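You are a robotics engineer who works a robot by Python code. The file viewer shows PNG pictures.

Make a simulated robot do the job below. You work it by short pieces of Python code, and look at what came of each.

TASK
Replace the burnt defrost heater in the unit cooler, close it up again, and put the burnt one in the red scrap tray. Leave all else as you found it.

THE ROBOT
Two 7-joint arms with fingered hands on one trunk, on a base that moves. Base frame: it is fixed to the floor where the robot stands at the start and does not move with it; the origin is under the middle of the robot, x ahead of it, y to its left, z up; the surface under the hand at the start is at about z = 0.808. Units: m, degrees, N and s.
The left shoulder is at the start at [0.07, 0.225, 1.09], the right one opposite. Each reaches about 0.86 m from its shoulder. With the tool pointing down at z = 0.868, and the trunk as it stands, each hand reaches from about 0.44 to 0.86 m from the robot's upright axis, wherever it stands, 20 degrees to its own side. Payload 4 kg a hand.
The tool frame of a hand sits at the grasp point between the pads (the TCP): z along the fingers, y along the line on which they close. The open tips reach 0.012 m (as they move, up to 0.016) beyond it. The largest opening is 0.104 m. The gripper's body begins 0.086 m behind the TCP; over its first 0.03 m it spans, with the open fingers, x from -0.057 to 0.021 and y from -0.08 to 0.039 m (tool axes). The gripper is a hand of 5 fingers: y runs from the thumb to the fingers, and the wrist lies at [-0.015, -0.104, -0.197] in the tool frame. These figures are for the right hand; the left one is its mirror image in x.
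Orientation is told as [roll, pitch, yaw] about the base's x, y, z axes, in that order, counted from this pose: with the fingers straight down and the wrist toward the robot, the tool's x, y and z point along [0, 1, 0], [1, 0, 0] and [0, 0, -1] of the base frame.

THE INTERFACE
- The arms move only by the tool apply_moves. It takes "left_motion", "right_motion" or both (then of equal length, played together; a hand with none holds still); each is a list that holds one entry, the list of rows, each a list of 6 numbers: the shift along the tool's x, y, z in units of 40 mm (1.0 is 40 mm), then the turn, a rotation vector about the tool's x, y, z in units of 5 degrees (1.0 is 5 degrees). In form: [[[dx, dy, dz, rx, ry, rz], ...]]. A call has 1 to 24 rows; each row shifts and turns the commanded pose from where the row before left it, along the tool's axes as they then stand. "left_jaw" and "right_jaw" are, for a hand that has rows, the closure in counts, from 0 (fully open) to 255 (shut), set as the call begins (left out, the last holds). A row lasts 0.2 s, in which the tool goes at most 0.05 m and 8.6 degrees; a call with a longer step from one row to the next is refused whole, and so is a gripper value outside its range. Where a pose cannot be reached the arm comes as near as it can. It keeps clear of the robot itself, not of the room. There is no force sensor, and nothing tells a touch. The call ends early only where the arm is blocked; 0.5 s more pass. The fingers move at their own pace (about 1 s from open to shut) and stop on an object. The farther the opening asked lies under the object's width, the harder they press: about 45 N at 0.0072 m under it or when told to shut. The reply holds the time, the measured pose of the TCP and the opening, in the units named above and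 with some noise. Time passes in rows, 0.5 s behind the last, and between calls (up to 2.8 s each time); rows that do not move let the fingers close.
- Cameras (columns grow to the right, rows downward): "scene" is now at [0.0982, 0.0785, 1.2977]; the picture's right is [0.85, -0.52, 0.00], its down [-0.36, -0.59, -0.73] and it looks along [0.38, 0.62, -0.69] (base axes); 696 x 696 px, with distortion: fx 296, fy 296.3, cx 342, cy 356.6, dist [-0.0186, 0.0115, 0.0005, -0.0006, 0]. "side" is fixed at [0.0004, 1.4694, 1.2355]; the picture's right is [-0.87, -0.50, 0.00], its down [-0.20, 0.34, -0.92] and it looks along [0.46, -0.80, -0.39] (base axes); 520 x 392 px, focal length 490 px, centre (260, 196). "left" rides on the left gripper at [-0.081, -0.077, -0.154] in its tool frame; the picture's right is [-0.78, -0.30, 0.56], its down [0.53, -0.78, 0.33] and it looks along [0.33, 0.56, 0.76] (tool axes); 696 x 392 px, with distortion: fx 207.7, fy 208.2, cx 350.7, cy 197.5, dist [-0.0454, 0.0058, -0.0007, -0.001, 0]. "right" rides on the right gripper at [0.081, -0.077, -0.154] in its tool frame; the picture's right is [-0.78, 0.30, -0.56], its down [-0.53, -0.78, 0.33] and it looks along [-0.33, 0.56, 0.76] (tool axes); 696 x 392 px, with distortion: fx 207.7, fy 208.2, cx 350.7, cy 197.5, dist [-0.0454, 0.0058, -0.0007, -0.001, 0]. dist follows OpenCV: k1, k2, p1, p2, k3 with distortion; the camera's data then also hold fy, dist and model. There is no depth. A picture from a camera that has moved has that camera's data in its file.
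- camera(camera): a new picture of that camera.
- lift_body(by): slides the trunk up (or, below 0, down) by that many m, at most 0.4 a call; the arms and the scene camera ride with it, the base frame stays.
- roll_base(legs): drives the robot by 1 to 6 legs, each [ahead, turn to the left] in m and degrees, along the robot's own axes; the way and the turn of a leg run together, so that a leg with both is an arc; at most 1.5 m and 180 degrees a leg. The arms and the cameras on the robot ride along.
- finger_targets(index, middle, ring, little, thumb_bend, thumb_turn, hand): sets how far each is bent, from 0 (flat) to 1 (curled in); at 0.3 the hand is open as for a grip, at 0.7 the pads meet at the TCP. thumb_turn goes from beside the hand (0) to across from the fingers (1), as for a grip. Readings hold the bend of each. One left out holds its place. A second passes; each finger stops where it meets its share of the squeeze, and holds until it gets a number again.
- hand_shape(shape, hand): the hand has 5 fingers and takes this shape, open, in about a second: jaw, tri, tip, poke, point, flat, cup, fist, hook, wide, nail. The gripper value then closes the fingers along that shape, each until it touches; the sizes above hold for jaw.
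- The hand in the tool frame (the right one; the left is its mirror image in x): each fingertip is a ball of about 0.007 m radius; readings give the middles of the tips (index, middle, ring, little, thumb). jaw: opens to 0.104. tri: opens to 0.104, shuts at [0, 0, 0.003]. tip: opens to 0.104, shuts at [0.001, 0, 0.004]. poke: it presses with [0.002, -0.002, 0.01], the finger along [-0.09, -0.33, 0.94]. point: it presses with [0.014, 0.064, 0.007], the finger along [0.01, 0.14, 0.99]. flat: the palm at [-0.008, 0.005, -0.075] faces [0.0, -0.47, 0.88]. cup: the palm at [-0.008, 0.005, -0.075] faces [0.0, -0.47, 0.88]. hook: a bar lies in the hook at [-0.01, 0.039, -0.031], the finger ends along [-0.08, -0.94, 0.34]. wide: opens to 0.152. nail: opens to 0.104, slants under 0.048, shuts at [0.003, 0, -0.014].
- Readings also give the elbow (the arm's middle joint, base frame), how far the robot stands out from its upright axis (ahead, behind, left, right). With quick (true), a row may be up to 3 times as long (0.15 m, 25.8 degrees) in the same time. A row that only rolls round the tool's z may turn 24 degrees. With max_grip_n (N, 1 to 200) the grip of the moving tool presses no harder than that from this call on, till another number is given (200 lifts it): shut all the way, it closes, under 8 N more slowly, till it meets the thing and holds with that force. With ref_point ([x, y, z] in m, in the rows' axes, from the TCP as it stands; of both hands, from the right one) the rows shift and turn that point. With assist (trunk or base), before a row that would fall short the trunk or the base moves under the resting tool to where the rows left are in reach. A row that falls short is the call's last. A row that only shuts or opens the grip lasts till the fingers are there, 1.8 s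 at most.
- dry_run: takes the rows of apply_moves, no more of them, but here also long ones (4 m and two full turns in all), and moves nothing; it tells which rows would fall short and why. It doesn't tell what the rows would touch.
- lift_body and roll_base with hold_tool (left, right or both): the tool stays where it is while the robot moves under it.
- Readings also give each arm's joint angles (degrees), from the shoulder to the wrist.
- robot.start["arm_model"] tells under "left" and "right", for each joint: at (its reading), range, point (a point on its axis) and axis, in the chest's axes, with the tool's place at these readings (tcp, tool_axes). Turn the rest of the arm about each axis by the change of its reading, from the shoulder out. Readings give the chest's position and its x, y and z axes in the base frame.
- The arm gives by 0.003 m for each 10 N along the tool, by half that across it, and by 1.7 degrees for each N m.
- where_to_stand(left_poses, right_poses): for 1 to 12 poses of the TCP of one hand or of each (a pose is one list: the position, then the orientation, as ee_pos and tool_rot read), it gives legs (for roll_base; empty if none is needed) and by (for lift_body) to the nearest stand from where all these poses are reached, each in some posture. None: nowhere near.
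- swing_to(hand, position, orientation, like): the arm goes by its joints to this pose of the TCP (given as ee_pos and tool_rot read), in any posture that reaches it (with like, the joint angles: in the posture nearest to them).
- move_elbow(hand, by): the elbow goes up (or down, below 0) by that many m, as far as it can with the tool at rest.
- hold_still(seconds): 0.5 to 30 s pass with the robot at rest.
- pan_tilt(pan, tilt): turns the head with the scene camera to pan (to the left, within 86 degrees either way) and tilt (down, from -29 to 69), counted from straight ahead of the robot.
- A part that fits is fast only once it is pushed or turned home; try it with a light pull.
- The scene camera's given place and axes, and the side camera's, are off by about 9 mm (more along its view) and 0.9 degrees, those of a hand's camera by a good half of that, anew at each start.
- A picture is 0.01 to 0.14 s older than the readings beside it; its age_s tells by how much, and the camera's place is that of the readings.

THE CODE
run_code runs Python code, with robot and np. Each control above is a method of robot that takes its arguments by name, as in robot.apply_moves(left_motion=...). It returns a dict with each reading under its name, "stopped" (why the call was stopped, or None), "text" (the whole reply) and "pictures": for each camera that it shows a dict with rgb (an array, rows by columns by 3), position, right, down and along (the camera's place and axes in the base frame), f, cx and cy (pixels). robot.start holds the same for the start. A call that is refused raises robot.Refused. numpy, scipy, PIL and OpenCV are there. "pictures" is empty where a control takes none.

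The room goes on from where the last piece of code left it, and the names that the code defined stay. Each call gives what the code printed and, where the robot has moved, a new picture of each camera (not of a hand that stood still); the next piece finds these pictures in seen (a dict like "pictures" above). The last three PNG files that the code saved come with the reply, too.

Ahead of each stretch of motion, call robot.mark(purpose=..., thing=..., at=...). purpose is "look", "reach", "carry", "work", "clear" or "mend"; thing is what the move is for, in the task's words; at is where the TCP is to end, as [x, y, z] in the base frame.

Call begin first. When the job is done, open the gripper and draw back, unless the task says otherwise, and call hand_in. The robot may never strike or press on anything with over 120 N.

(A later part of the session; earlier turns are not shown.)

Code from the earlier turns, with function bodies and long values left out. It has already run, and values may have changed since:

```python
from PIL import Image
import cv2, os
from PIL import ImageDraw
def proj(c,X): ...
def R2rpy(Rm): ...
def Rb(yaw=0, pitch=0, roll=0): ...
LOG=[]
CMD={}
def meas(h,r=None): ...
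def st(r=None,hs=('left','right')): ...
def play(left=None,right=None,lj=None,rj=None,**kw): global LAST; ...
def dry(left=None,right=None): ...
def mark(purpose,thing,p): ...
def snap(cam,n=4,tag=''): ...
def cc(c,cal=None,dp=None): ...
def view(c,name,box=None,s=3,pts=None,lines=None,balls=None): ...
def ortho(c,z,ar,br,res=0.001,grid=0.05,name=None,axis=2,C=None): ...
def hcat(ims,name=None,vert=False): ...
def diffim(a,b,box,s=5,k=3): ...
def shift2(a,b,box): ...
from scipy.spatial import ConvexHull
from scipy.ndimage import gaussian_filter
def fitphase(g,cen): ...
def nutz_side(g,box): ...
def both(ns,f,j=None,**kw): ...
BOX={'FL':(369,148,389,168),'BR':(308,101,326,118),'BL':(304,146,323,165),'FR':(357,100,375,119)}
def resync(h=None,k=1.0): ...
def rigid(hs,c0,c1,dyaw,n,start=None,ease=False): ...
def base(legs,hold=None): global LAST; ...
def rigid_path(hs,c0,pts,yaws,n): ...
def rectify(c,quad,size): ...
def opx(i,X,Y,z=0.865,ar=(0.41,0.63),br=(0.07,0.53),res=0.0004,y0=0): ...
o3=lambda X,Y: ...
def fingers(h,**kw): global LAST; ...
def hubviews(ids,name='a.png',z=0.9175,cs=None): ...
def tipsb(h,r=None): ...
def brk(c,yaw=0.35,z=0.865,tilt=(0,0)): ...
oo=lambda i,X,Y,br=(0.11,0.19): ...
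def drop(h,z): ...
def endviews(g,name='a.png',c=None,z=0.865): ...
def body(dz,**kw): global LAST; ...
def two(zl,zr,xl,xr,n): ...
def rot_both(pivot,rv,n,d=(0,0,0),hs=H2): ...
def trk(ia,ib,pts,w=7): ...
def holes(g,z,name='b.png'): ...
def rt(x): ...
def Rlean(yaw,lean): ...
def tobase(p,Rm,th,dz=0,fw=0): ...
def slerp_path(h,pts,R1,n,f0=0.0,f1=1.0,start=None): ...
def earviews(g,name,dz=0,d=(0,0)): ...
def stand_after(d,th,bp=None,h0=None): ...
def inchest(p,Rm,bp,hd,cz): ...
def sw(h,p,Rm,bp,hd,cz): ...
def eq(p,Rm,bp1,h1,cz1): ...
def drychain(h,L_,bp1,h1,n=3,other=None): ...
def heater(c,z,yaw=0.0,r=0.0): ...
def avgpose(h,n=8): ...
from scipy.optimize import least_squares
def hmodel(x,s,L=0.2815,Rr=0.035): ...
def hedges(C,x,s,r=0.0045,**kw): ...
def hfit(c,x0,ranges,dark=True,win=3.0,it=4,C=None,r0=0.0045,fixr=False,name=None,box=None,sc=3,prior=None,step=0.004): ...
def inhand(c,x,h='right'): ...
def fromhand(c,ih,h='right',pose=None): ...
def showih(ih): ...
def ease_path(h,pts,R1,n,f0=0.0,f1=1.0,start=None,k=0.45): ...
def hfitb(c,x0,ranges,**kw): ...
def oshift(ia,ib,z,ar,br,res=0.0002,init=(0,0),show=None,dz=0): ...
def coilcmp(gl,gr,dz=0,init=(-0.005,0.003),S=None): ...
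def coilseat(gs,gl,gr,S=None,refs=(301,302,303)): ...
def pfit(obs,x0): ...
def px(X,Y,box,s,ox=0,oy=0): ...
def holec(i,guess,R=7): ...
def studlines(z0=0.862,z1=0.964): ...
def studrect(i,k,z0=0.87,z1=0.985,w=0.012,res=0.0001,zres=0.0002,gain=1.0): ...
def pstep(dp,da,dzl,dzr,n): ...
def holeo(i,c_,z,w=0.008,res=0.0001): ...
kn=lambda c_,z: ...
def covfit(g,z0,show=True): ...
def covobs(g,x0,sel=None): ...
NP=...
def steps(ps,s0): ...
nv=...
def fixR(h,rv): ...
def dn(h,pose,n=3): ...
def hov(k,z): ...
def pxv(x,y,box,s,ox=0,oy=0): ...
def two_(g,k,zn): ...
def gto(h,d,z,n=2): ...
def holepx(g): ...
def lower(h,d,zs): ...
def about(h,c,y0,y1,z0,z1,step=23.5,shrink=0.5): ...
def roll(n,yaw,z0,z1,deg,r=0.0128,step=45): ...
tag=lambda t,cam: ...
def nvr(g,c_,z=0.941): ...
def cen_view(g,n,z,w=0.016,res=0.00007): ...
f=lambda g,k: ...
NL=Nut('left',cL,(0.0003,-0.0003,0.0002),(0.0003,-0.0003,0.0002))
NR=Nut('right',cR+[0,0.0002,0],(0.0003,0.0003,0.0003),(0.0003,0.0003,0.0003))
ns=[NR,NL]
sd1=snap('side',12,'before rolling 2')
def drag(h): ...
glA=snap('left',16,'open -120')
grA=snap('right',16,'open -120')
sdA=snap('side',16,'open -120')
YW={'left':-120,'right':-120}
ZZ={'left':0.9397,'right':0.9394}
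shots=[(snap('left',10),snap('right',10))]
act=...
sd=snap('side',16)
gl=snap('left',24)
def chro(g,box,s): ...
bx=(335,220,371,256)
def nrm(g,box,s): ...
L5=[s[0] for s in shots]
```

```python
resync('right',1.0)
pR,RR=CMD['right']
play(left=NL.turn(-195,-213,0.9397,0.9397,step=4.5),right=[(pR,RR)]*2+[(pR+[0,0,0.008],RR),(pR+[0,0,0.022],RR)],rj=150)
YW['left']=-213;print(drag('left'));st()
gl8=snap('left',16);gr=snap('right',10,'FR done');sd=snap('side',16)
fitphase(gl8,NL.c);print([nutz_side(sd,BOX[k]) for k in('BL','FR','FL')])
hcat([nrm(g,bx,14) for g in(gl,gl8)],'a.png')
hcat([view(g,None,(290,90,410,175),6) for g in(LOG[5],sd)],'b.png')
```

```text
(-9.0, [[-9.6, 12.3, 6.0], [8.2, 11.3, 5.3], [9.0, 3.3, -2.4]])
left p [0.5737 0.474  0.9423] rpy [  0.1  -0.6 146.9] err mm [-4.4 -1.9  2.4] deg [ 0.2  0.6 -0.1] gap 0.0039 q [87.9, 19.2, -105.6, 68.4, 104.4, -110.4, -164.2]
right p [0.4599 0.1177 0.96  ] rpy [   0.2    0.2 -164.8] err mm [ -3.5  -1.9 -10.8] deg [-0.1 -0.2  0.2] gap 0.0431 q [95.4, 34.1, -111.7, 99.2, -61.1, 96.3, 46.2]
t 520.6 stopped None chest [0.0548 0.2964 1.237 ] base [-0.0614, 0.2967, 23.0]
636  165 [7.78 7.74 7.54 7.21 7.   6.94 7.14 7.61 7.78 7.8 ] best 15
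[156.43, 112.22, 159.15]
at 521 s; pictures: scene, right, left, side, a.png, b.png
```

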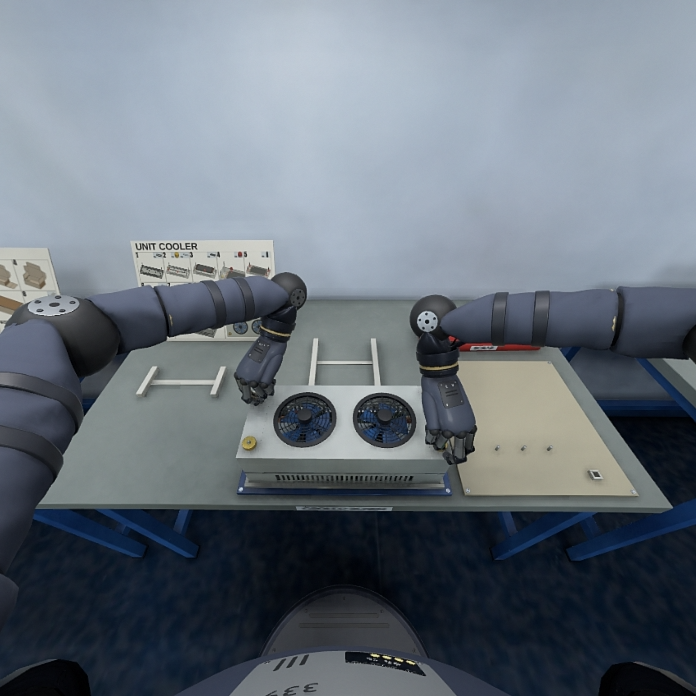

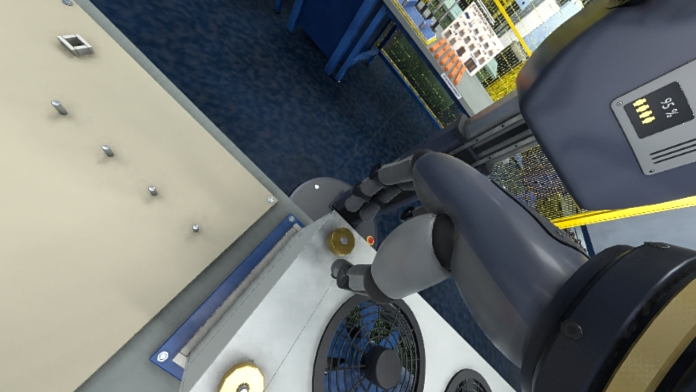

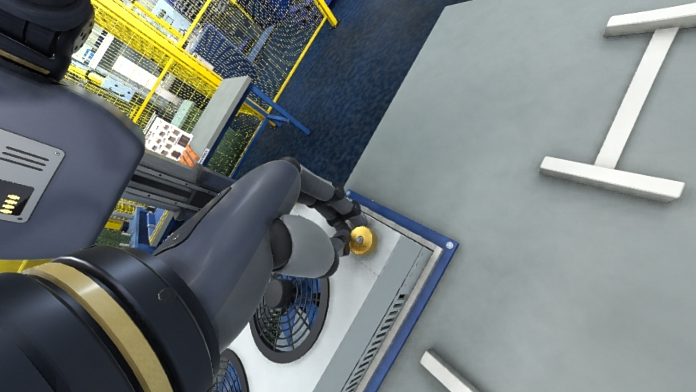

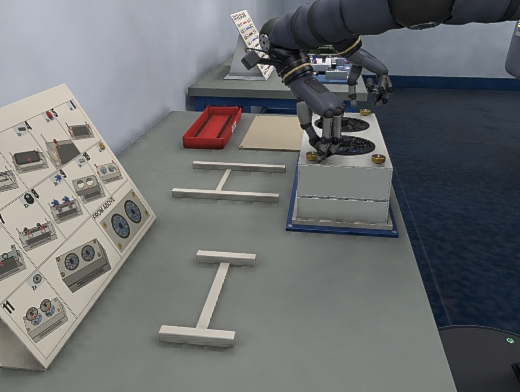

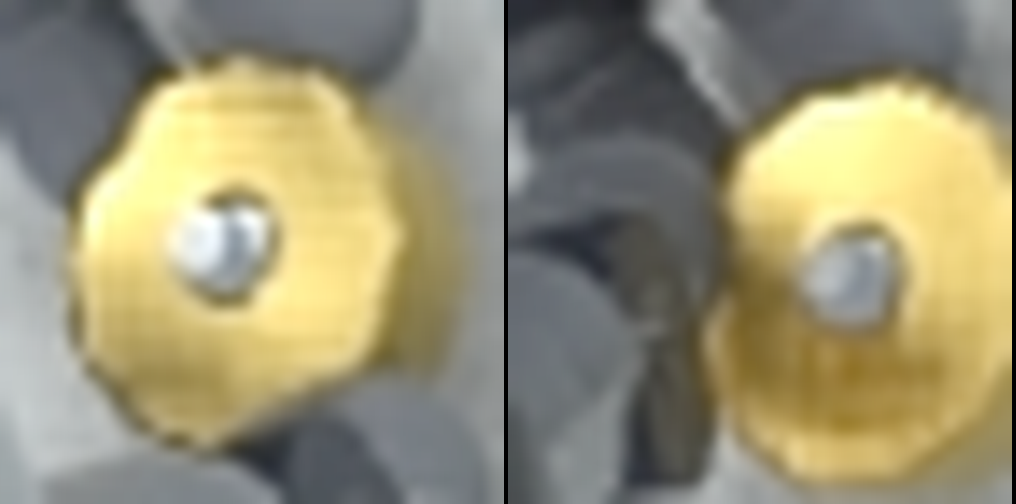

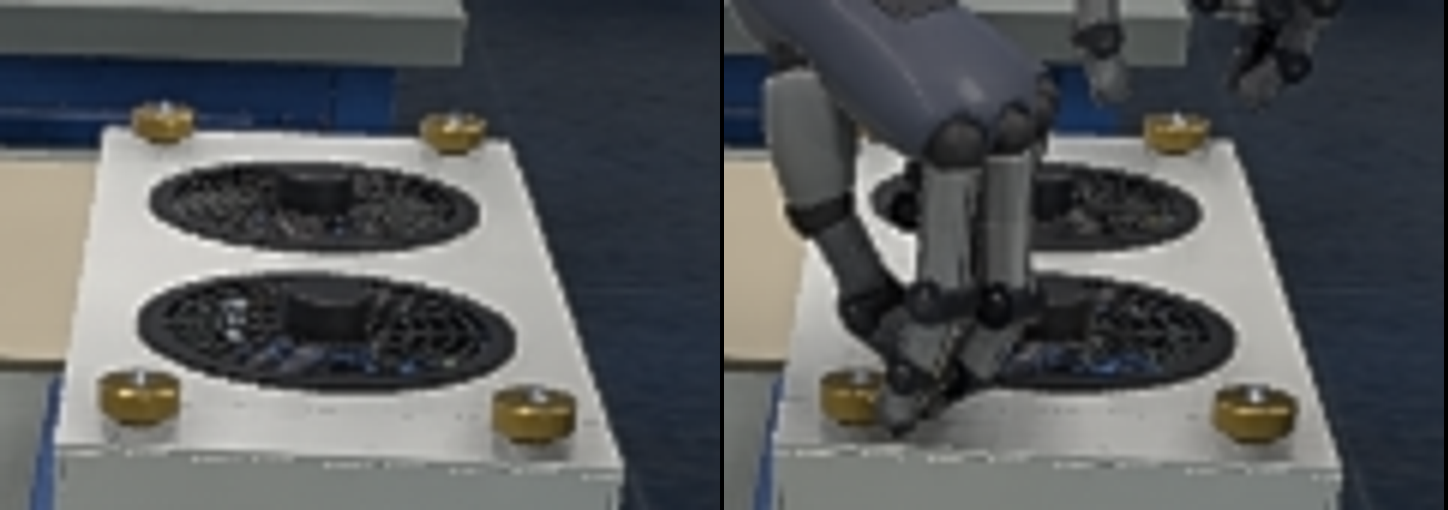

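```python
resync('right',1.0)
def edge2(g,cen,n=240):
    C=cc(g);P=np.array([cen[0],cen[1],0.9365]);uv0=proj(C,[P])[0]
    t=np.linspace(0,2*np.pi,24,endpoint=False);ring=np.c_[cen[0]+0.013*np.cos(t),cen[1]+0.013*np.sin(t)]
    uv=proj(C,np.r_[np.c_[ring,np.full(24,0.932)],np.c_[ring,np.full(24,0.941)]])
    H,Wd=g['rgb'].shape[:2]
    if (P-C['position'])@np.array(C['along'])<0.03 or uv.min()<3 or uv[:,0].max()>Wd-4 or uv[:,1].max()>H-4: return None,0
    Rp=np.linalg.norm(uv-uv0,axis=1).max()
    x=g['rgb'].astype('f4');ch=(x[...,0]*0.5+x[...,1]*0.5-x[...,2])/(x.sum(2)/3+20)
    th=np.linspace(0,2*np.pi,n,endpoint=False);rr=np.arange(Rp*0.35,Rp*1.25+7,0.05)
    U=(uv0[0]+rr[None]*np.cos(th[:,None])).astype('f4');V=(uv0[1]+rr[None]*np.sin(th[:,None])).astype('f4')
    b=cv2.remap(x[...,2],U,V,cv2.INTER_CUBIC);cm=cv2.remap(ch,U,V,cv2.INTER_CUBIC);out=[]
    for k in range(n):
        j=np.where(cm[k]>0.28)[0]
        if not len(j):continue
        j=j[-1]
        if j+60>=len(rr) or j<45: continue
        if b[k,j+55]<100 or abs(cm[k,j+55])>0.12: continue
        gr=np.gradient(gaussian_filter(b[k],6))[j-40:j+40]
        if gr.max()*20<14:continue
        w=np.clip(gr-gr.max()*0.5,0,None);r=(w*rr[j-40:j+40]).sum()/w.sum()
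        out.append((uv0[0]+r*np.cos(th[k]),uv0[1]+r*np.sin(th[k])))
    return np.array(out),Rp
def phase2(g,cen):
    E,Rp=edge2(g,cen)
    if E is None or len(E)<70 or Rp<10: return None
    C=cc(g)
    def f(x,ph,nv_=12):
        t=np.radians(ph+360/nv_*np.arange(nv_));ring=np.c_[cen[0]+x[0]+x[2]*np.cos(t),cen[1]+x[1]+x[2]*np.sin(t)]
        uv=proj(C,np.r_[np.c_[ring,np.full(nv_,0.9405-x[3])],np.c_[ring,np.full(nv_,0.9405)]])
        eq=ConvexHull(uv).equations
        return (E@eq[:,:2].T+eq[:,2]).max(1)
    s=least_squares(f,[0,0,0.0128,0.008],args=(0,72),loss='soft_l1',f_scale=0.4,x_scale=1e-3);x0=s.x+[0,0,0.0003,0]
    keep=np.abs(f(s.x,0,72))<0.35+0.02*Rp;E=E[keep]
    if len(E)<60: return None
    phs=np.arange(0,30,3);o=np.array([least_squares(f,x0,args=(ph,),loss='soft_l1',f_scale=0.25,x_scale=1e-3).cost for ph in phs])
    z=(o*np.exp(2j*np.pi*phs/30)).sum()*2/len(o);ph=(np.degrees(np.angle(-z))/12)%30
    return round(ph,1),round(abs(z)/o.mean(),2),len(E),round(Rp)
import time;t0=time.time()
CEN={'FL':(0.4588,0.4766),'BL':(0.5785,0.4762),'FR':(0.4602,0.1192),'BR':(0.5803,0.1200)}
for k,h in(('FL','left'),('BL','left'),('FR','right'),('BR','right')):
    print('==',k)
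    for g in LOG:
        if g['cam']!=h: continue
        i=g['id']
        if not(i>=545 or (k in('FL','BR') and i<=92) or (k=='BL' and i<=114) or (k=='FR' and i<=16)): continue
        try:r=phase2(g,CEN[k])
        except Exception as e: r=None
        if r and r[1]>0.08: print(i,g['tag'][:14],'t',g['r']['t'],'yaw',R2rpy(meas(h,g['r'])[1])[2].round(0),r)
print(time.time()-t0)
```

```text
== FL
2 start t 0.0 yaw -23.0 (np.float64(1.6), np.float64(0.11), 212, 12)
87 to FL t 116.3 yaw -75.0 (np.float64(26.4), np.float64(0.28), 96, 10)
89 over FL t 120.1 yaw 166.0 (np.float64(30.0), np.float64(0.38), 198, 14)
91 FL start t 121.3 yaw 165.0 (np.float64(24.2), np.float64(0.16), 88, 16)
545  t 450.1 yaw -120.0 (np.float64(17.8), np.float64(0.24), 82, 15)
548  t 456.2 yaw -120.0 (np.float64(8.9), np.float64(0.4), 93, 15)
551  t 460.5 yaw -120.0 (np.float64(3.0), np.float64(0.14), 96, 15)
571 FL done t 472.9 yaw 150.0 (np.float64(13.9), np.float64(0.37), 182, 15)
603  t 503.7 yaw -70.0 (np.float64(13.1), np.float64(0.33), 236, 27)
605  t 504.9 yaw -95.0 (np.float64(12.9), np.float64(0.3), 234, 21)
607  t 505.8 yaw -120.0 (np.float64(14.3), np.float64(0.45), 235, 17)
609  t 507.3 yaw -145.0 (np.float64(11.5), np.float64(0.31), 184, 14)
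617  t 509.3 yaw 168.0 (np.float64(14.5), np.float64(0.35), 73, 11)
621 open -120 t 513.2 yaw -120.0 (np.float64(14.0), np.float64(0.38), 240, 17)
624  t 514.7 yaw -120.0 (np.float64(11.9), np.float64(0.41), 228, 17)
626  t 515.8 yaw -150.0 (np.float64(7.8), np.float64(0.09), 186, 13)
630  t 517.6 yaw -179.0 (np.float64(17.1), np.float64(0.11), 155, 11)
== BL
114 over BL t 157.3 yaw -110.0 (np.float64(29.4), np.float64(0.27), 155, 14)
587  t 487.1 yaw 35.0 (np.float64(15.2), np.float64(0.2), 70, 15)
591 nut on BL t 488.4 yaw 35.0 (np.float64(14.8), np.float64(0.37), 90, 15)
595  t 490.6 yaw -25.0 (np.float64(19.0), np.float64(0.1), 118, 15)
601  t 501.5 yaw -25.0 (np.float64(24.7), np.float64(0.14), 160, 15)
617  t 509.3 yaw 168.0 (np.float64(11.1), np.float64(0.22), 77, 16)
619  t 510.2 yaw 145.0 (np.float64(18.5), np.float64(0.18), 75, 16)
636  t 520.6 yaw 147.0 (np.float64(15.3), np.float64(0.24), 100, 16)
== FR
8 to FR t 17.1 yaw -75.0 (np.float64(28.6), np.float64(0.4), 238, 11)
13 FR turned t 22.4 yaw -60.0 (np.float64(12.0), np.float64(0.37), 74, 16)
15 FR pull t 23.5 yaw -60.0 (np.float64(29.0), np.float64(0.25), 97, 16)
592 nut on FR t 488.4 yaw 40.0 (np.float64(10.9), np.float64(0.28), 98, 16)
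596  t 490.6 yaw -25.0 (np.float64(16.7), np.float64(0.3), 186, 16)
599  t 496.0 yaw -25.0 (np.float64(27.9), np.float64(0.11), 204, 16)
602  t 501.5 yaw -25.0 (np.float64(15.9), np.float64(0.24), 193, 16)
604  t 503.7 yaw -70.0 (np.float64(9.6), np.float64(0.67), 78, 16)
622 open -120 t 513.2 yaw -120.0 (np.float64(13.6), np.float64(0.29), 84, 16)
637 FR done t 520.6 yaw -165.0 (np.float64(10.8), np.float64(0.19), 145, 15)
== BR
8 to FR t 17.1 yaw -75.0 (np.float64(27.8), np.float64(0.22), 183, 12)
11 FR gripped t 21.1 yaw -120.0 (np.float64(1.1), np.float64(0.74), 93, 34)
13 FR turned t 22.4 yaw -60.0 (np.float64(1.7), np.float64(0.41), 220, 18)
15 FR pull t 23.5 yaw -60.0 (np.float64(2.3), np.float64(0.47), 229, 18)
23 FR wound t 29.5 yaw -141.0 (np.float64(0.1), np.float64(0.74), 89, 38)
25 FR grip2 t 31.4 yaw -140.0 (np.float64(0.0), np.float64(0.66), 75, 38)
47 FR wound2 t 51.6 yaw -140.0 (np.float64(29.9), np.float64(0.75), 80, 39)
54 FR wound3 t 59.5 yaw -140.0 (np.float64(0.8), np.float64(0.69), 90, 38)
57 FR before roll t 65.1 yaw -90.0 (np.float64(0.2), np.float64(0.56), 227, 25)
59 FR after roll t 69.6 yaw -90.0 (np.float64(0.4), np.float64(0.51), 228, 24)
61 FR lift t 72.0 yaw -90.0 (np.float64(0.0), np.float64(0.46), 214, 24)
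63 FR twistpull t 77.4 yaw -25.0 (np.float64(28.1), np.float64(0.38), 215, 14)
74 FR stroke7 t 94.7 yaw 42.0 (np.float64(28.3), np.float64(0.19), 71, 11)
80 FR stroke8 t 105.7 yaw 43.0 (np.float64(26.8), np.float64(0.12), 76, 11)
88 to BR t 116.3 yaw -108.0 (np.float64(29.7), np.float64(0.4), 220, 19)
90 over BR t 120.1 yaw 165.0 (np.float64(1.8), np.float64(0.17), 168, 15)
92 BR start t 121.3 yaw 165.0 (np.float64(26.3), np.float64(0.37), 99, 16)
546  t 450.1 yaw -120.0 (np.float64(14.0), np.float64(0.21), 93, 16)
549  t 456.2 yaw -120.0 (np.float64(24.2), np.float64(0.13), 126, 16)
552  t 460.5 yaw -120.0 (np.float64(16.0), np.float64(0.17), 135, 16)
562  t 466.0 yaw 133.0 (np.float64(2.1), np.float64(0.28), 69, 16)
565 open -135 t 468.9 yaw -135.0 (np.float64(2.8), np.float64(0.15), 114, 16)
572 BR done t 472.9 yaw 150.0 (np.float64(29.0), np.float64(0.21), 177, 15)
588  t 487.1 yaw 40.0 (np.float64(1.5), np.float64(0.15), 76, 11)
596  t 490.6 yaw -25.0 (np.float64(27.4), np.float64(0.23), 164, 14)
599  t 496.0 yaw -25.0 (np.float64(29.3), np.float64(0.13), 167, 14)
602  t 501.5 yaw -25.0 (np.float64(29.9), np.float64(0.28), 159, 14)
604  t 503.7 yaw -70.0 (np.float64(0.9), np.float64(0.39), 237, 20)
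606  t 504.9 yaw -95.0 (np.float64(0.9), np.float64(0.55), 192, 26)
608  t 505.8 yaw -120.0 (np.float64(0.3), np.float64(0.83), 94, 32)
610  t 507.3 yaw -145.0 (np.float64(29.2), np.float64(0.74), 98, 39)
622 open -120 t 513.2 yaw -120.0 (np.float64(29.4), np.float64(0.72), 98, 34)
625  t 514.7 yaw -120.0 (np.float64(29.9), np.float64(0.75), 88, 33)
17.38741135597229
at 521 s; pictures: none, as the robot has not moved
```

```python
import copy
def phase3(g,cen,ztop):
    # same fit with the nut top at another height: shift the camera instead
    global cc
    cc0=cc;dz=0.941-ztop
    def cc1(c):
        C=dict(cc0(c));C['position']=np.array(C['position'])+[0,0,dz];return C
    cc=cc1
    try: r=phase2(g,cen)
    except Exception as e: r=None
    cc=cc0;return r
for k,h,dy in(('FL','left',108),('BR','right',100),('BL','left',103),('FR','right',100)):
    print('==',k,'yaw change',dy)
    tpick={'FL':440,'BR':440,'BL':482,'FR':482}[k]
    for g in LOG:
        if g['cam']!=h or g['id']<109 or g['r']['t']>tpick or (125<g['id']<515): continue
        r=phase3(g,NP[k][:2],NP[k][2])
        if r and r[1]>0.1: print(g['id'],g['tag'][:14],g['r']['t'],r,'-> at stud',round((r[0]+dy)%30,1))
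for t,h,k in(('nut over FL','left','FL'),('nuts just above','left','FL'),('nut on FL','left','FL'),('FL started','left','FL'),('nut over BR','right','BR'),('nuts just above','right','BR'),('nut on BR','right','BR'),('BR started','right','BR'),('nuts over BL FR','left','BL'),('nuts just above 2','left','BL'),('nuts over BL FR','right','FR'),('nuts just above 2','right','FR')):
    g=tag(t,h);z=meas(h,g['r'])[0][2]+0.0007;print(t,k,g['id'],phase3(g,CEN[k],z))
```

```text
== FL yaw change 108
111 nutFL parked 154.9 (np.float64(28.5), np.float64(0.22), 65, 14) -> at stud 16.5
== BR yaw change 100
112 nutBR parked 154.9 (np.float64(10.9), np.float64(0.49), 99, 14) -> at stud 20.9
== BL yaw change 103
519 over nut FL 437.0 (np.float64(27.7), np.float64(0.24), 186, 18) -> at stud 10.7
521 at nut FL 438.1 (np.float64(28.2), np.float64(0.28), 171, 19) -> at stud 11.2
523 grip nut FL 439.6 (np.float64(1.0), np.float64(0.35), 182, 20) -> at stud 14.0
558  465.0 (np.float64(27.8), np.float64(0.17), 164, 33) -> at stud 10.8
561  466.0 (np.float64(28.7), np.float64(0.24), 167, 27) -> at stud 11.7
567 B -210 471.4 (np.float64(1.8), np.float64(0.25), 182, 30) -> at stud 14.8
571 FL done 472.9 (np.float64(27.3), np.float64(0.31), 176, 30) -> at stud 10.3
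== FR yaw change 100
nut over FL FL 525 (np.float64(23.4), np.float64(0.3), 112, 16)
nuts just above FL 529 (np.float64(24.1), np.float64(0.36), 97, 16)
nut on FL FL 535 (np.float64(28.8), np.float64(0.22), 81, 16)
FL started FL 538 None
nut over BR BR 526 (np.float64(19.7), np.float64(0.51), 112, 16)
nuts just above BR 530 (np.float64(18.9), np.float64(0.45), 112, 16)
nut on BR BR 536 (np.float64(19.4), np.float64(0.45), 113, 16)
BR started BR 539 None
nuts over BL FR BL 579 (np.float64(14.1), np.float64(0.37), 104, 16)
nuts just above 2 BL 583 (np.float64(12.4), np.float64(0.22), 103, 16)
nuts over BL FR FR 580 (np.float64(17.1), np.float64(0.53), 126, 16)
nuts just above 2 FR 584 (np.float64(17.0), np.float64(0.43), 124, 16)
at 521 s; pictures: none, as the robot has not moved
```

```python
from scipy.ndimage import map_coordinates
def rimpts(g,cen,ztop=0.9405):
    "subpixel rim points of the top face, in the top plane (polar about cen)"
    C=cc(g);x=g['rgb'].astype('f4');ch=(x[...,0]*0.5+x[...,1]*0.5-x[...,2])/(x.sum(2)/3+20)
    c=np.array(cen[:2],float)
    d=c-np.array(C['position'][:2]);az=np.arctan2(d[1],d[0])
    th=az+np.radians(np.arange(-88,89,2.));rr=np.arange(0.008,0.018,0.00005)
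    for it in range(3):
        X=np.stack([c[0]+rr[None]*np.cos(th[:,None]),c[1]+rr[None]*np.sin(th[:,None]),np.full((len(th),len(rr)),ztop)],-1)
        uv=proj(C,X.reshape(-1,3)).reshape(len(th),len(rr),2).astype('f4')
        S=cv2.remap(x,uv[...,0],uv[...,1],cv2.INTER_CUBIC);cm=cv2.remap(ch,uv[...,0],uv[...,1],cv2.INTER_CUBIC)
        R=np.full(len(th),np.nan)
        for k in range(len(th)):
            j=np.where(cm[k]>0.5*cm[k,:40].mean())[0]
            if not len(j) or cm[k,:40].mean()<0.3: continue
            j=j[-1]
            if j<35 or j>len(rr)-36: continue
            a,b=S[k,j-32],S[k,j+32];v=b-a
            lum=np.array([0.3,0.59,0.11])
            if abs(v@lum)<22: continue
            pr=(S[k,j-30:j+30]-a)@lum/(v@lum);gr=np.gradient(gaussian_filter(pr,5));w=np.clip(gr-gr.max()*0.6,0,None)
            R[k]=(w*rr[j-30:j+30]).sum()/w.sum()
        ok=~np.isnan(R)
        if ok.sum()<20: return None
        A=np.c_[np.cos(th[ok]),np.sin(th[ok])];sol=least_squares(lambda p:A@p+0.0128-R[ok],[0,0],loss='soft_l1',f_scale=0.0003,x_scale=1e-3).x
        if it<2:c=c+sol
    return th,R
import matplotlib;matplotlib.use('Agg');import matplotlib.pyplot as plt
def plotrims(ids,k,name):
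    fig,ax=plt.subplots(len(ids),1,figsize=(14,1.35*len(ids)),sharex=True)
    for a,i in zip(ax,ids):
        r=rimpts(LOG[i],CEN[k]);a.set_ylabel('%d\n%d'%(i,R2rpy(meas(LOG[i]['cam'],LOG[i]['r'])[1])[2]))
        if r is None: continue
        th,R=r;d=np.degrees(th)%360;a.plot(d,R*1000,'.');a.set_ylim(11.7,13.9);a.set_xticks(np.arange(0,361,30));a.grid(True)
    plt.tight_layout();plt.savefig(name,dpi=90);plt.close()
plotrims([601,603,605,607,609,611,617,619,621,624,626,628,630,632,636],'BL','a.png')
```

```text
Traceback (most recent call last):
  File "code273", line 28, in <module>
    import matplotlib;matplotlib.use('Agg');import matplotlib.pyplot as plt
    ^^^^^^^^^^^^^^^^^
ModuleNotFoundError: No module named 'matplotlib'
at 521 s; pictures: none, as the robot has not moved
```

```python
def rimphase(th,R):
    ok=~np.isnan(R);t=th[ok];r=R[ok]*1000
    A0=np.c_[np.ones(len(t)),np.cos(t),np.sin(t),np.cos(2*t),np.sin(2*t),np.cos(12*t),np.sin(12*t)]
    s=least_squares(lambda p:A0@p-r,np.r_[12.8,np.zeros(6)],loss='cauchy',f_scale=0.15).x
    return round(float(np.degrees(np.arctan2(s[6],s[5]))/12%30),1),round(float(np.hypot(s[5],s[6])),2)
def plotrims(ids,k,name):
    Hh=90;im=Image.new('RGB',(1500,Hh*len(ids)),'white');d=ImageDraw.Draw(im)
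    for n,i in enumerate(ids):
        y0=n*Hh;d.line([0,y0,1500,y0],fill='black')
        for a in range(0,361,30): d.line([60+a*4,y0,60+a*4,y0+Hh],fill=(200,200,200))
        r=rimpts(LOG[i],CEN[k]);txt='%d\nyaw %d'%(i,R2rpy(meas(LOG[i]['cam'],LOG[i]['r'])[1])[2])
        if r is not None:
            th,R=r;txt+='\n%s'%(rimphase(th,R),)
            for t,q in zip(np.degrees(th)%360,R):
                if not np.isnan(q):
                    y=y0+Hh/2-(q*1000-12.8)*40
                    if y0<y<y0+Hh:d.ellipse([60+t*4-2,y-2,60+t*4+2,y+2],fill='red')
        d.text((2,y0+5),txt,fill='black')
    im.save(name)
plotrims([601,603,605,607,609,611,617,619,621,624,626,628,630,632,636],'BL','a.png')
```

```text
at 521 s; pictures: a.png
```

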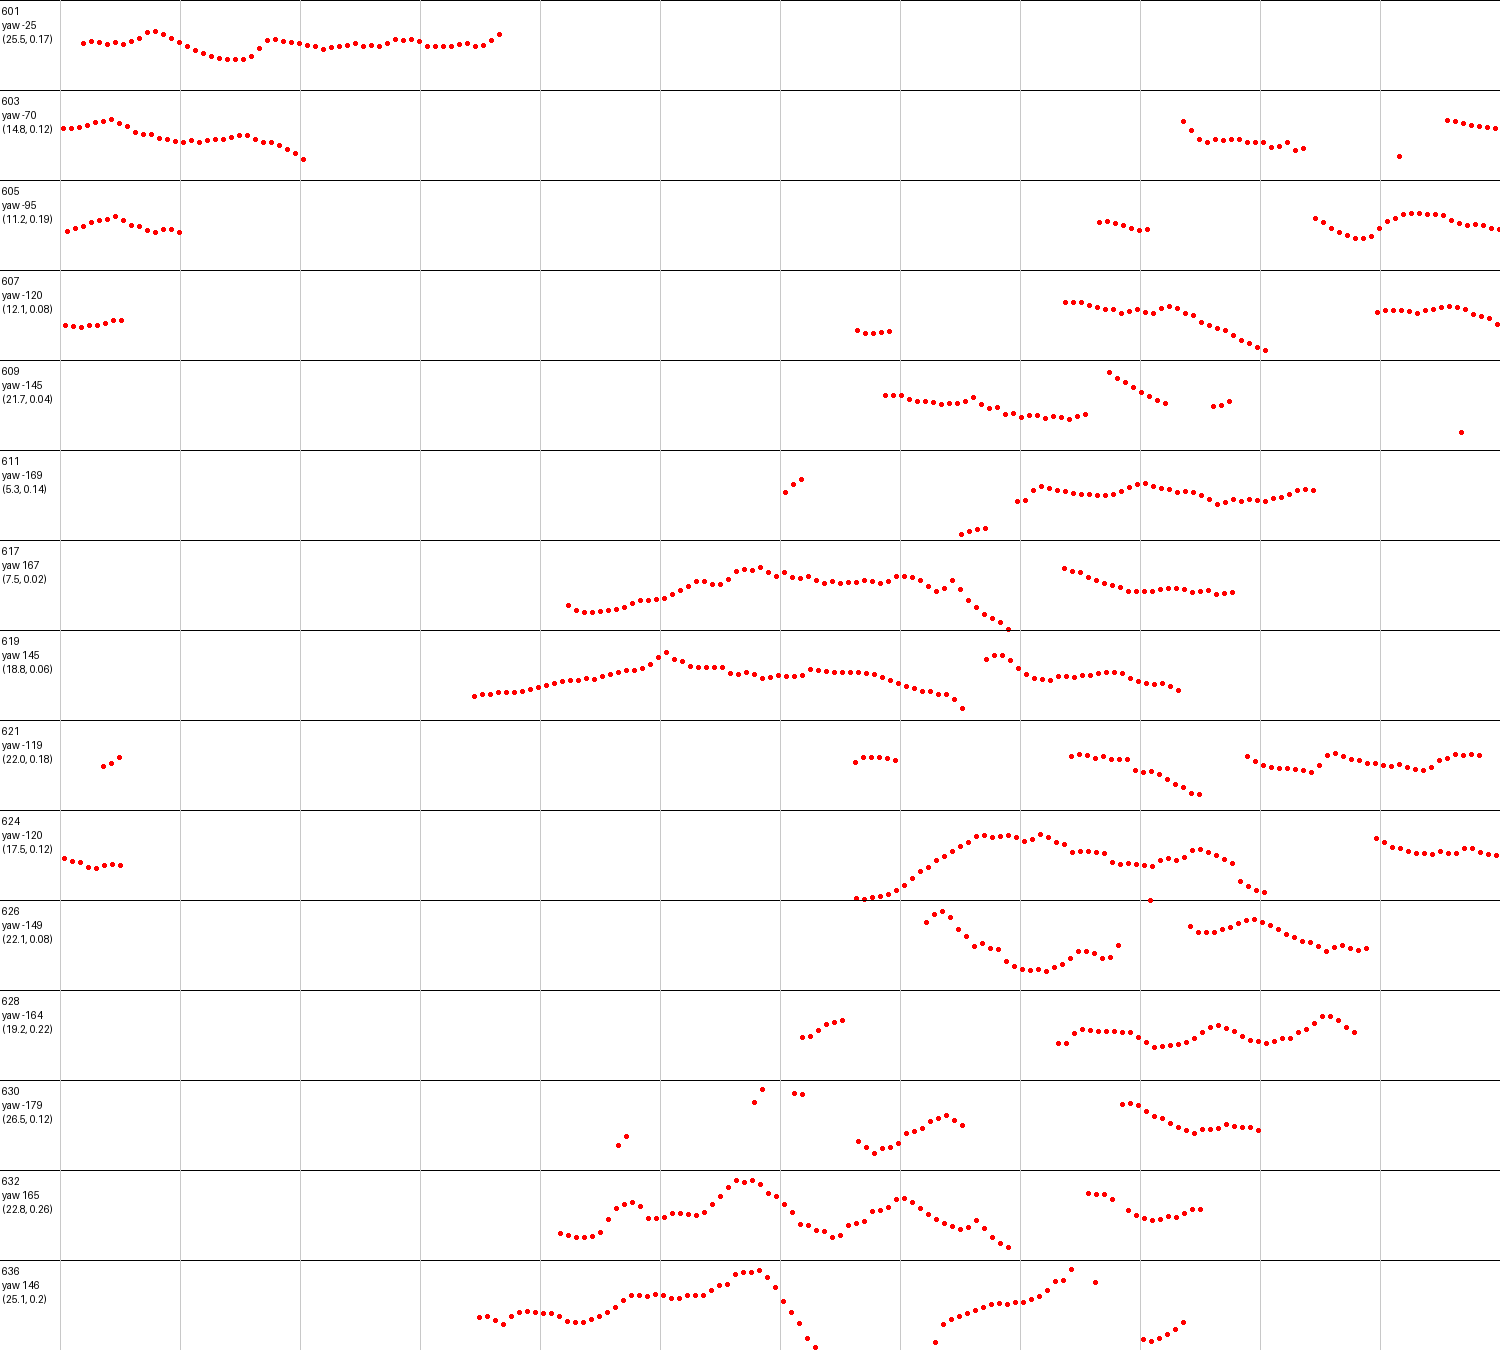

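```python
pL,RL=CMD['left'];pR,RR=CMD['right']
l0=[(np.array([0.5735,0.4738,0.944]),RL),(np.array([0.570,0.4725,0.955]),RL),(np.array([0.568,0.473,0.972]),RL)]
r0=[(pR+[0,0,dz],RR) for dz in(0.004,0.01,0.018)]
l1=ease_path('left',[(0.56,0.50,1.02),(0.50,0.60,1.07),(0.44,0.66,1.08)],Rb(-105),14,start=l0[-1],k=0.15)
r1=ease_path('right',[(0.458,0.09,1.02),(0.445,0.0,1.07),(0.43,-0.07,1.08)],Rb(-60),14,start=r0[-1],k=0.15)
print(steps(l1,l0[-1]),steps(r1,r0[-1]))
r=dry(left=l0+l1,right=r0+r1)
if 'every row' in r['text'] and max(steps(l1,l0[-1])[1],steps(r1,r0[-1])[1])<8.6:
    mark('clear','cover nuts',(0.43,-0.07,1.08))
    play(left=l0,right=r0);st()
    gl=snap('left',16,'BL done');gr=snap('right',12,'FR done2');sd=snap('side',16)
    print(phase2(gl,CEN['BL']),phase2(gr,CEN['FR']),[nutz_side(sd,BOX[k]) for k in('BL','FR','FL','BR')])
    hcat([nvr(gl,np.r_[CEN['BL'],0.941]),nvr(gr,np.r_[CEN['FR'],0.941])],'a.png')
    hcat([view(g,None,(290,90,410,175),6) for g in(LOG[5],sd)],'b.png')
```

```text
(np.float64(0.0223), np.float64(8.4)) (np.float64(0.0184), np.float64(8.1))
every row is in reach
left fingertips at the last pose, as now bent (base frame): [[0.143, 0.766, 1.075], [0.16, 0.769, 1.075], [0.175, 0.786, 1.145], [0.187, 0.79, 1.151], [0.16, 0.777, 1.083]]
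right fingertips at the last pose, as now bent (base frame): [[0.453, 0.093, 1.076], [0.442, 0.079, 1.076], [0.403, 0.088, 1.136], [0.395, 0.079, 1.142], [0.401, 0.121, 1.077]]
left p [0.5685 0.4725 0.9709] rpy [ -0.2  -0.4 147.1] err mm [ 0.5 -0.5 -1.1] deg [0.4 0.2 0.1] gap 0.0033 q [92.7, 20.7, -106.8, 72.9, 108.6, -111.3, -161.6]
right p [0.4609 0.119  0.9786] rpy [   0.2    0.1 -164.8] err mm [1.  1.3 0.6] deg [-0.2 -0.1  0.2] gap 0.0431 q [97.6, 34.8, -110.4, 100.4, -59.2, 98.2, 47.2]
t 522.3 stopped None chest [0.0591 0.2968 1.2336] base [-0.0614, 0.2967, 23.0]
(np.float64(17.4), np.float64(0.37), 209, 14) (np.float64(12.7), np.float64(0.25), 196, 14) [156.39, 112.16, 159.2, 110.66]
at 522 s; pictures: scene, right, left, side, a.png, b.png
```

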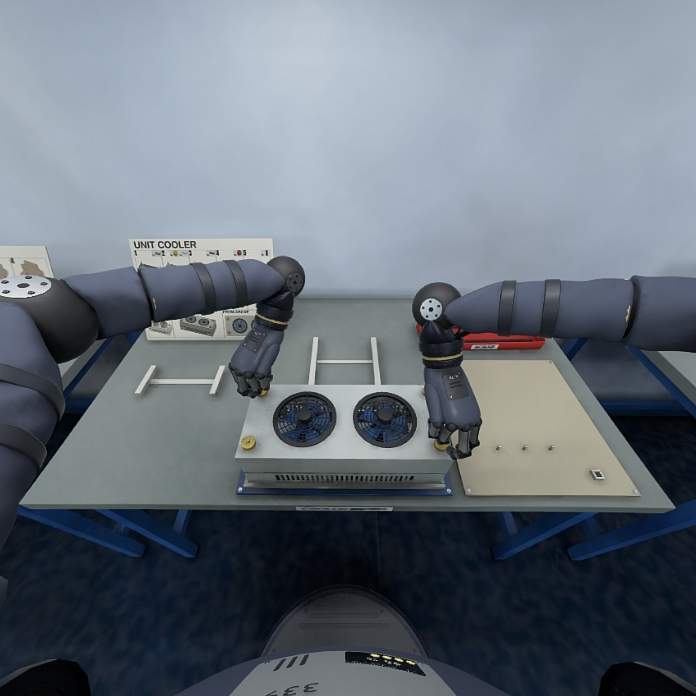

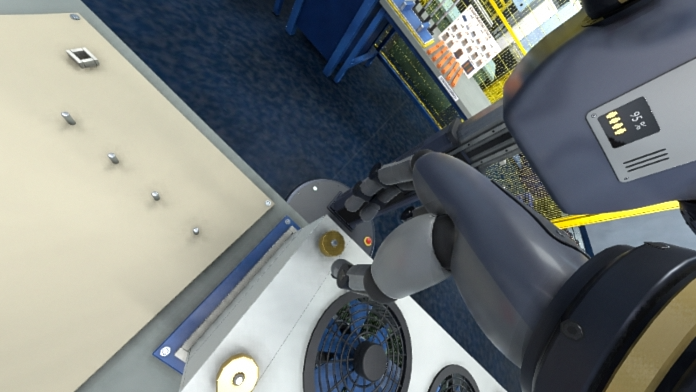

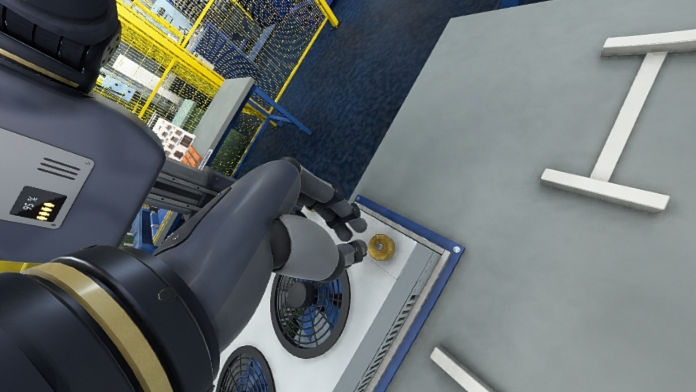

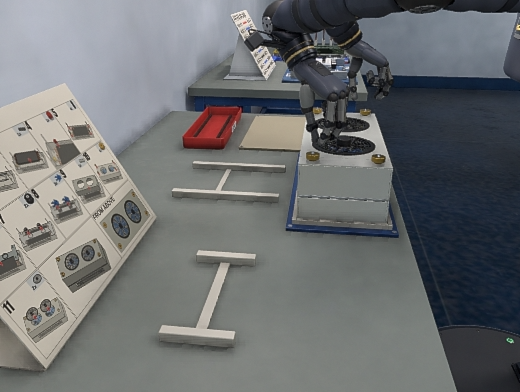

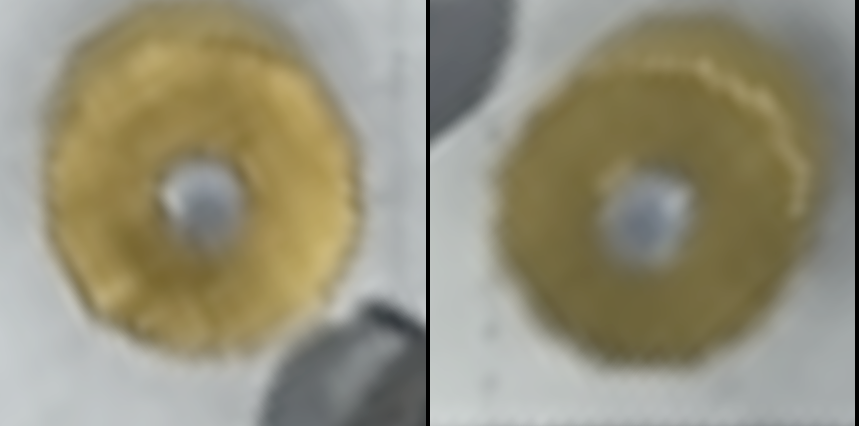

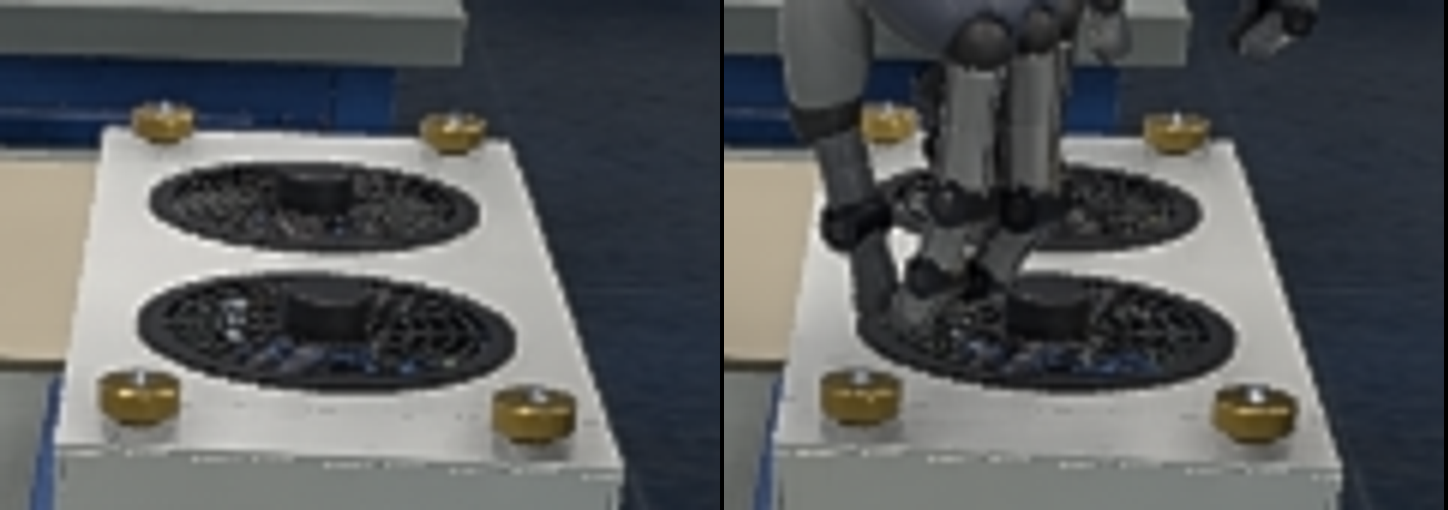

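```python
play(left=l1,right=r1,lj=0,rj=0,max_grip_n=200);st()
sd=snap('side',20,'final');sc=snap('scene',16,'final');gl=snap('left',8,'final');gr=snap('right',8,'final')
print([ (k,nutz_side(LOG[5],BOX[k]),nutz_side(sd,BOX[k])) for k in BOX])
print(shift2(LOG[5],sd,(311,119,345,135)),shift2(LOG[5],sd,(303,148,390,172)),shift2(LOG[5],sd,(295,185,395,235)))
hcat([view(g,None,(150,90,420,360),3) for g in(LOG[1],sd)],'a.png')
hcat([ortho(g,0.81,(0.35,1.10),(-0.45,1.05),res=0.001,grid=0) for g in(LOG[4],sc)],'b.png',vert=True)
diffim(sd,LOG[1],(0,60,420,392),s=3).save('c.png')
```

```text
left p [0.4402 0.6593 1.0819] rpy [  -0.1    0.2 -105.4] err mm [ 0.2 -0.7  1.9] deg [ 0.2  0.  -0.4] gap 0.1038 q [111.5, 82.3, -104.9, 103.7, 130.9, -91.2, -82.2]
right p [ 0.4299 -0.0682  1.0807] rpy [ -0.   -0.2 -60.1] err mm [-0.1  1.8  0.7] deg [-0.2 -0.1 -0.1] gap 0.098 q [136.4, 78.5, -127.0, 142.2, -110.8, 107.2, -63.5]
t 526.3 stopped None chest [0.0591 0.2969 1.2288] base [-0.0614, 0.2967, 23.0]
[('FL', 159.27, 159.14), ('BR', 110.6, 110.61), ('BL', 156.26, 156.25), ('FR', 112.14, 112.17)]
[-0.33 -0.14] [-0.57 -0.18] [-0.19 -0.01]
at 532 s; pictures: scene, right, left, side, a.png, b.png, c.png
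```

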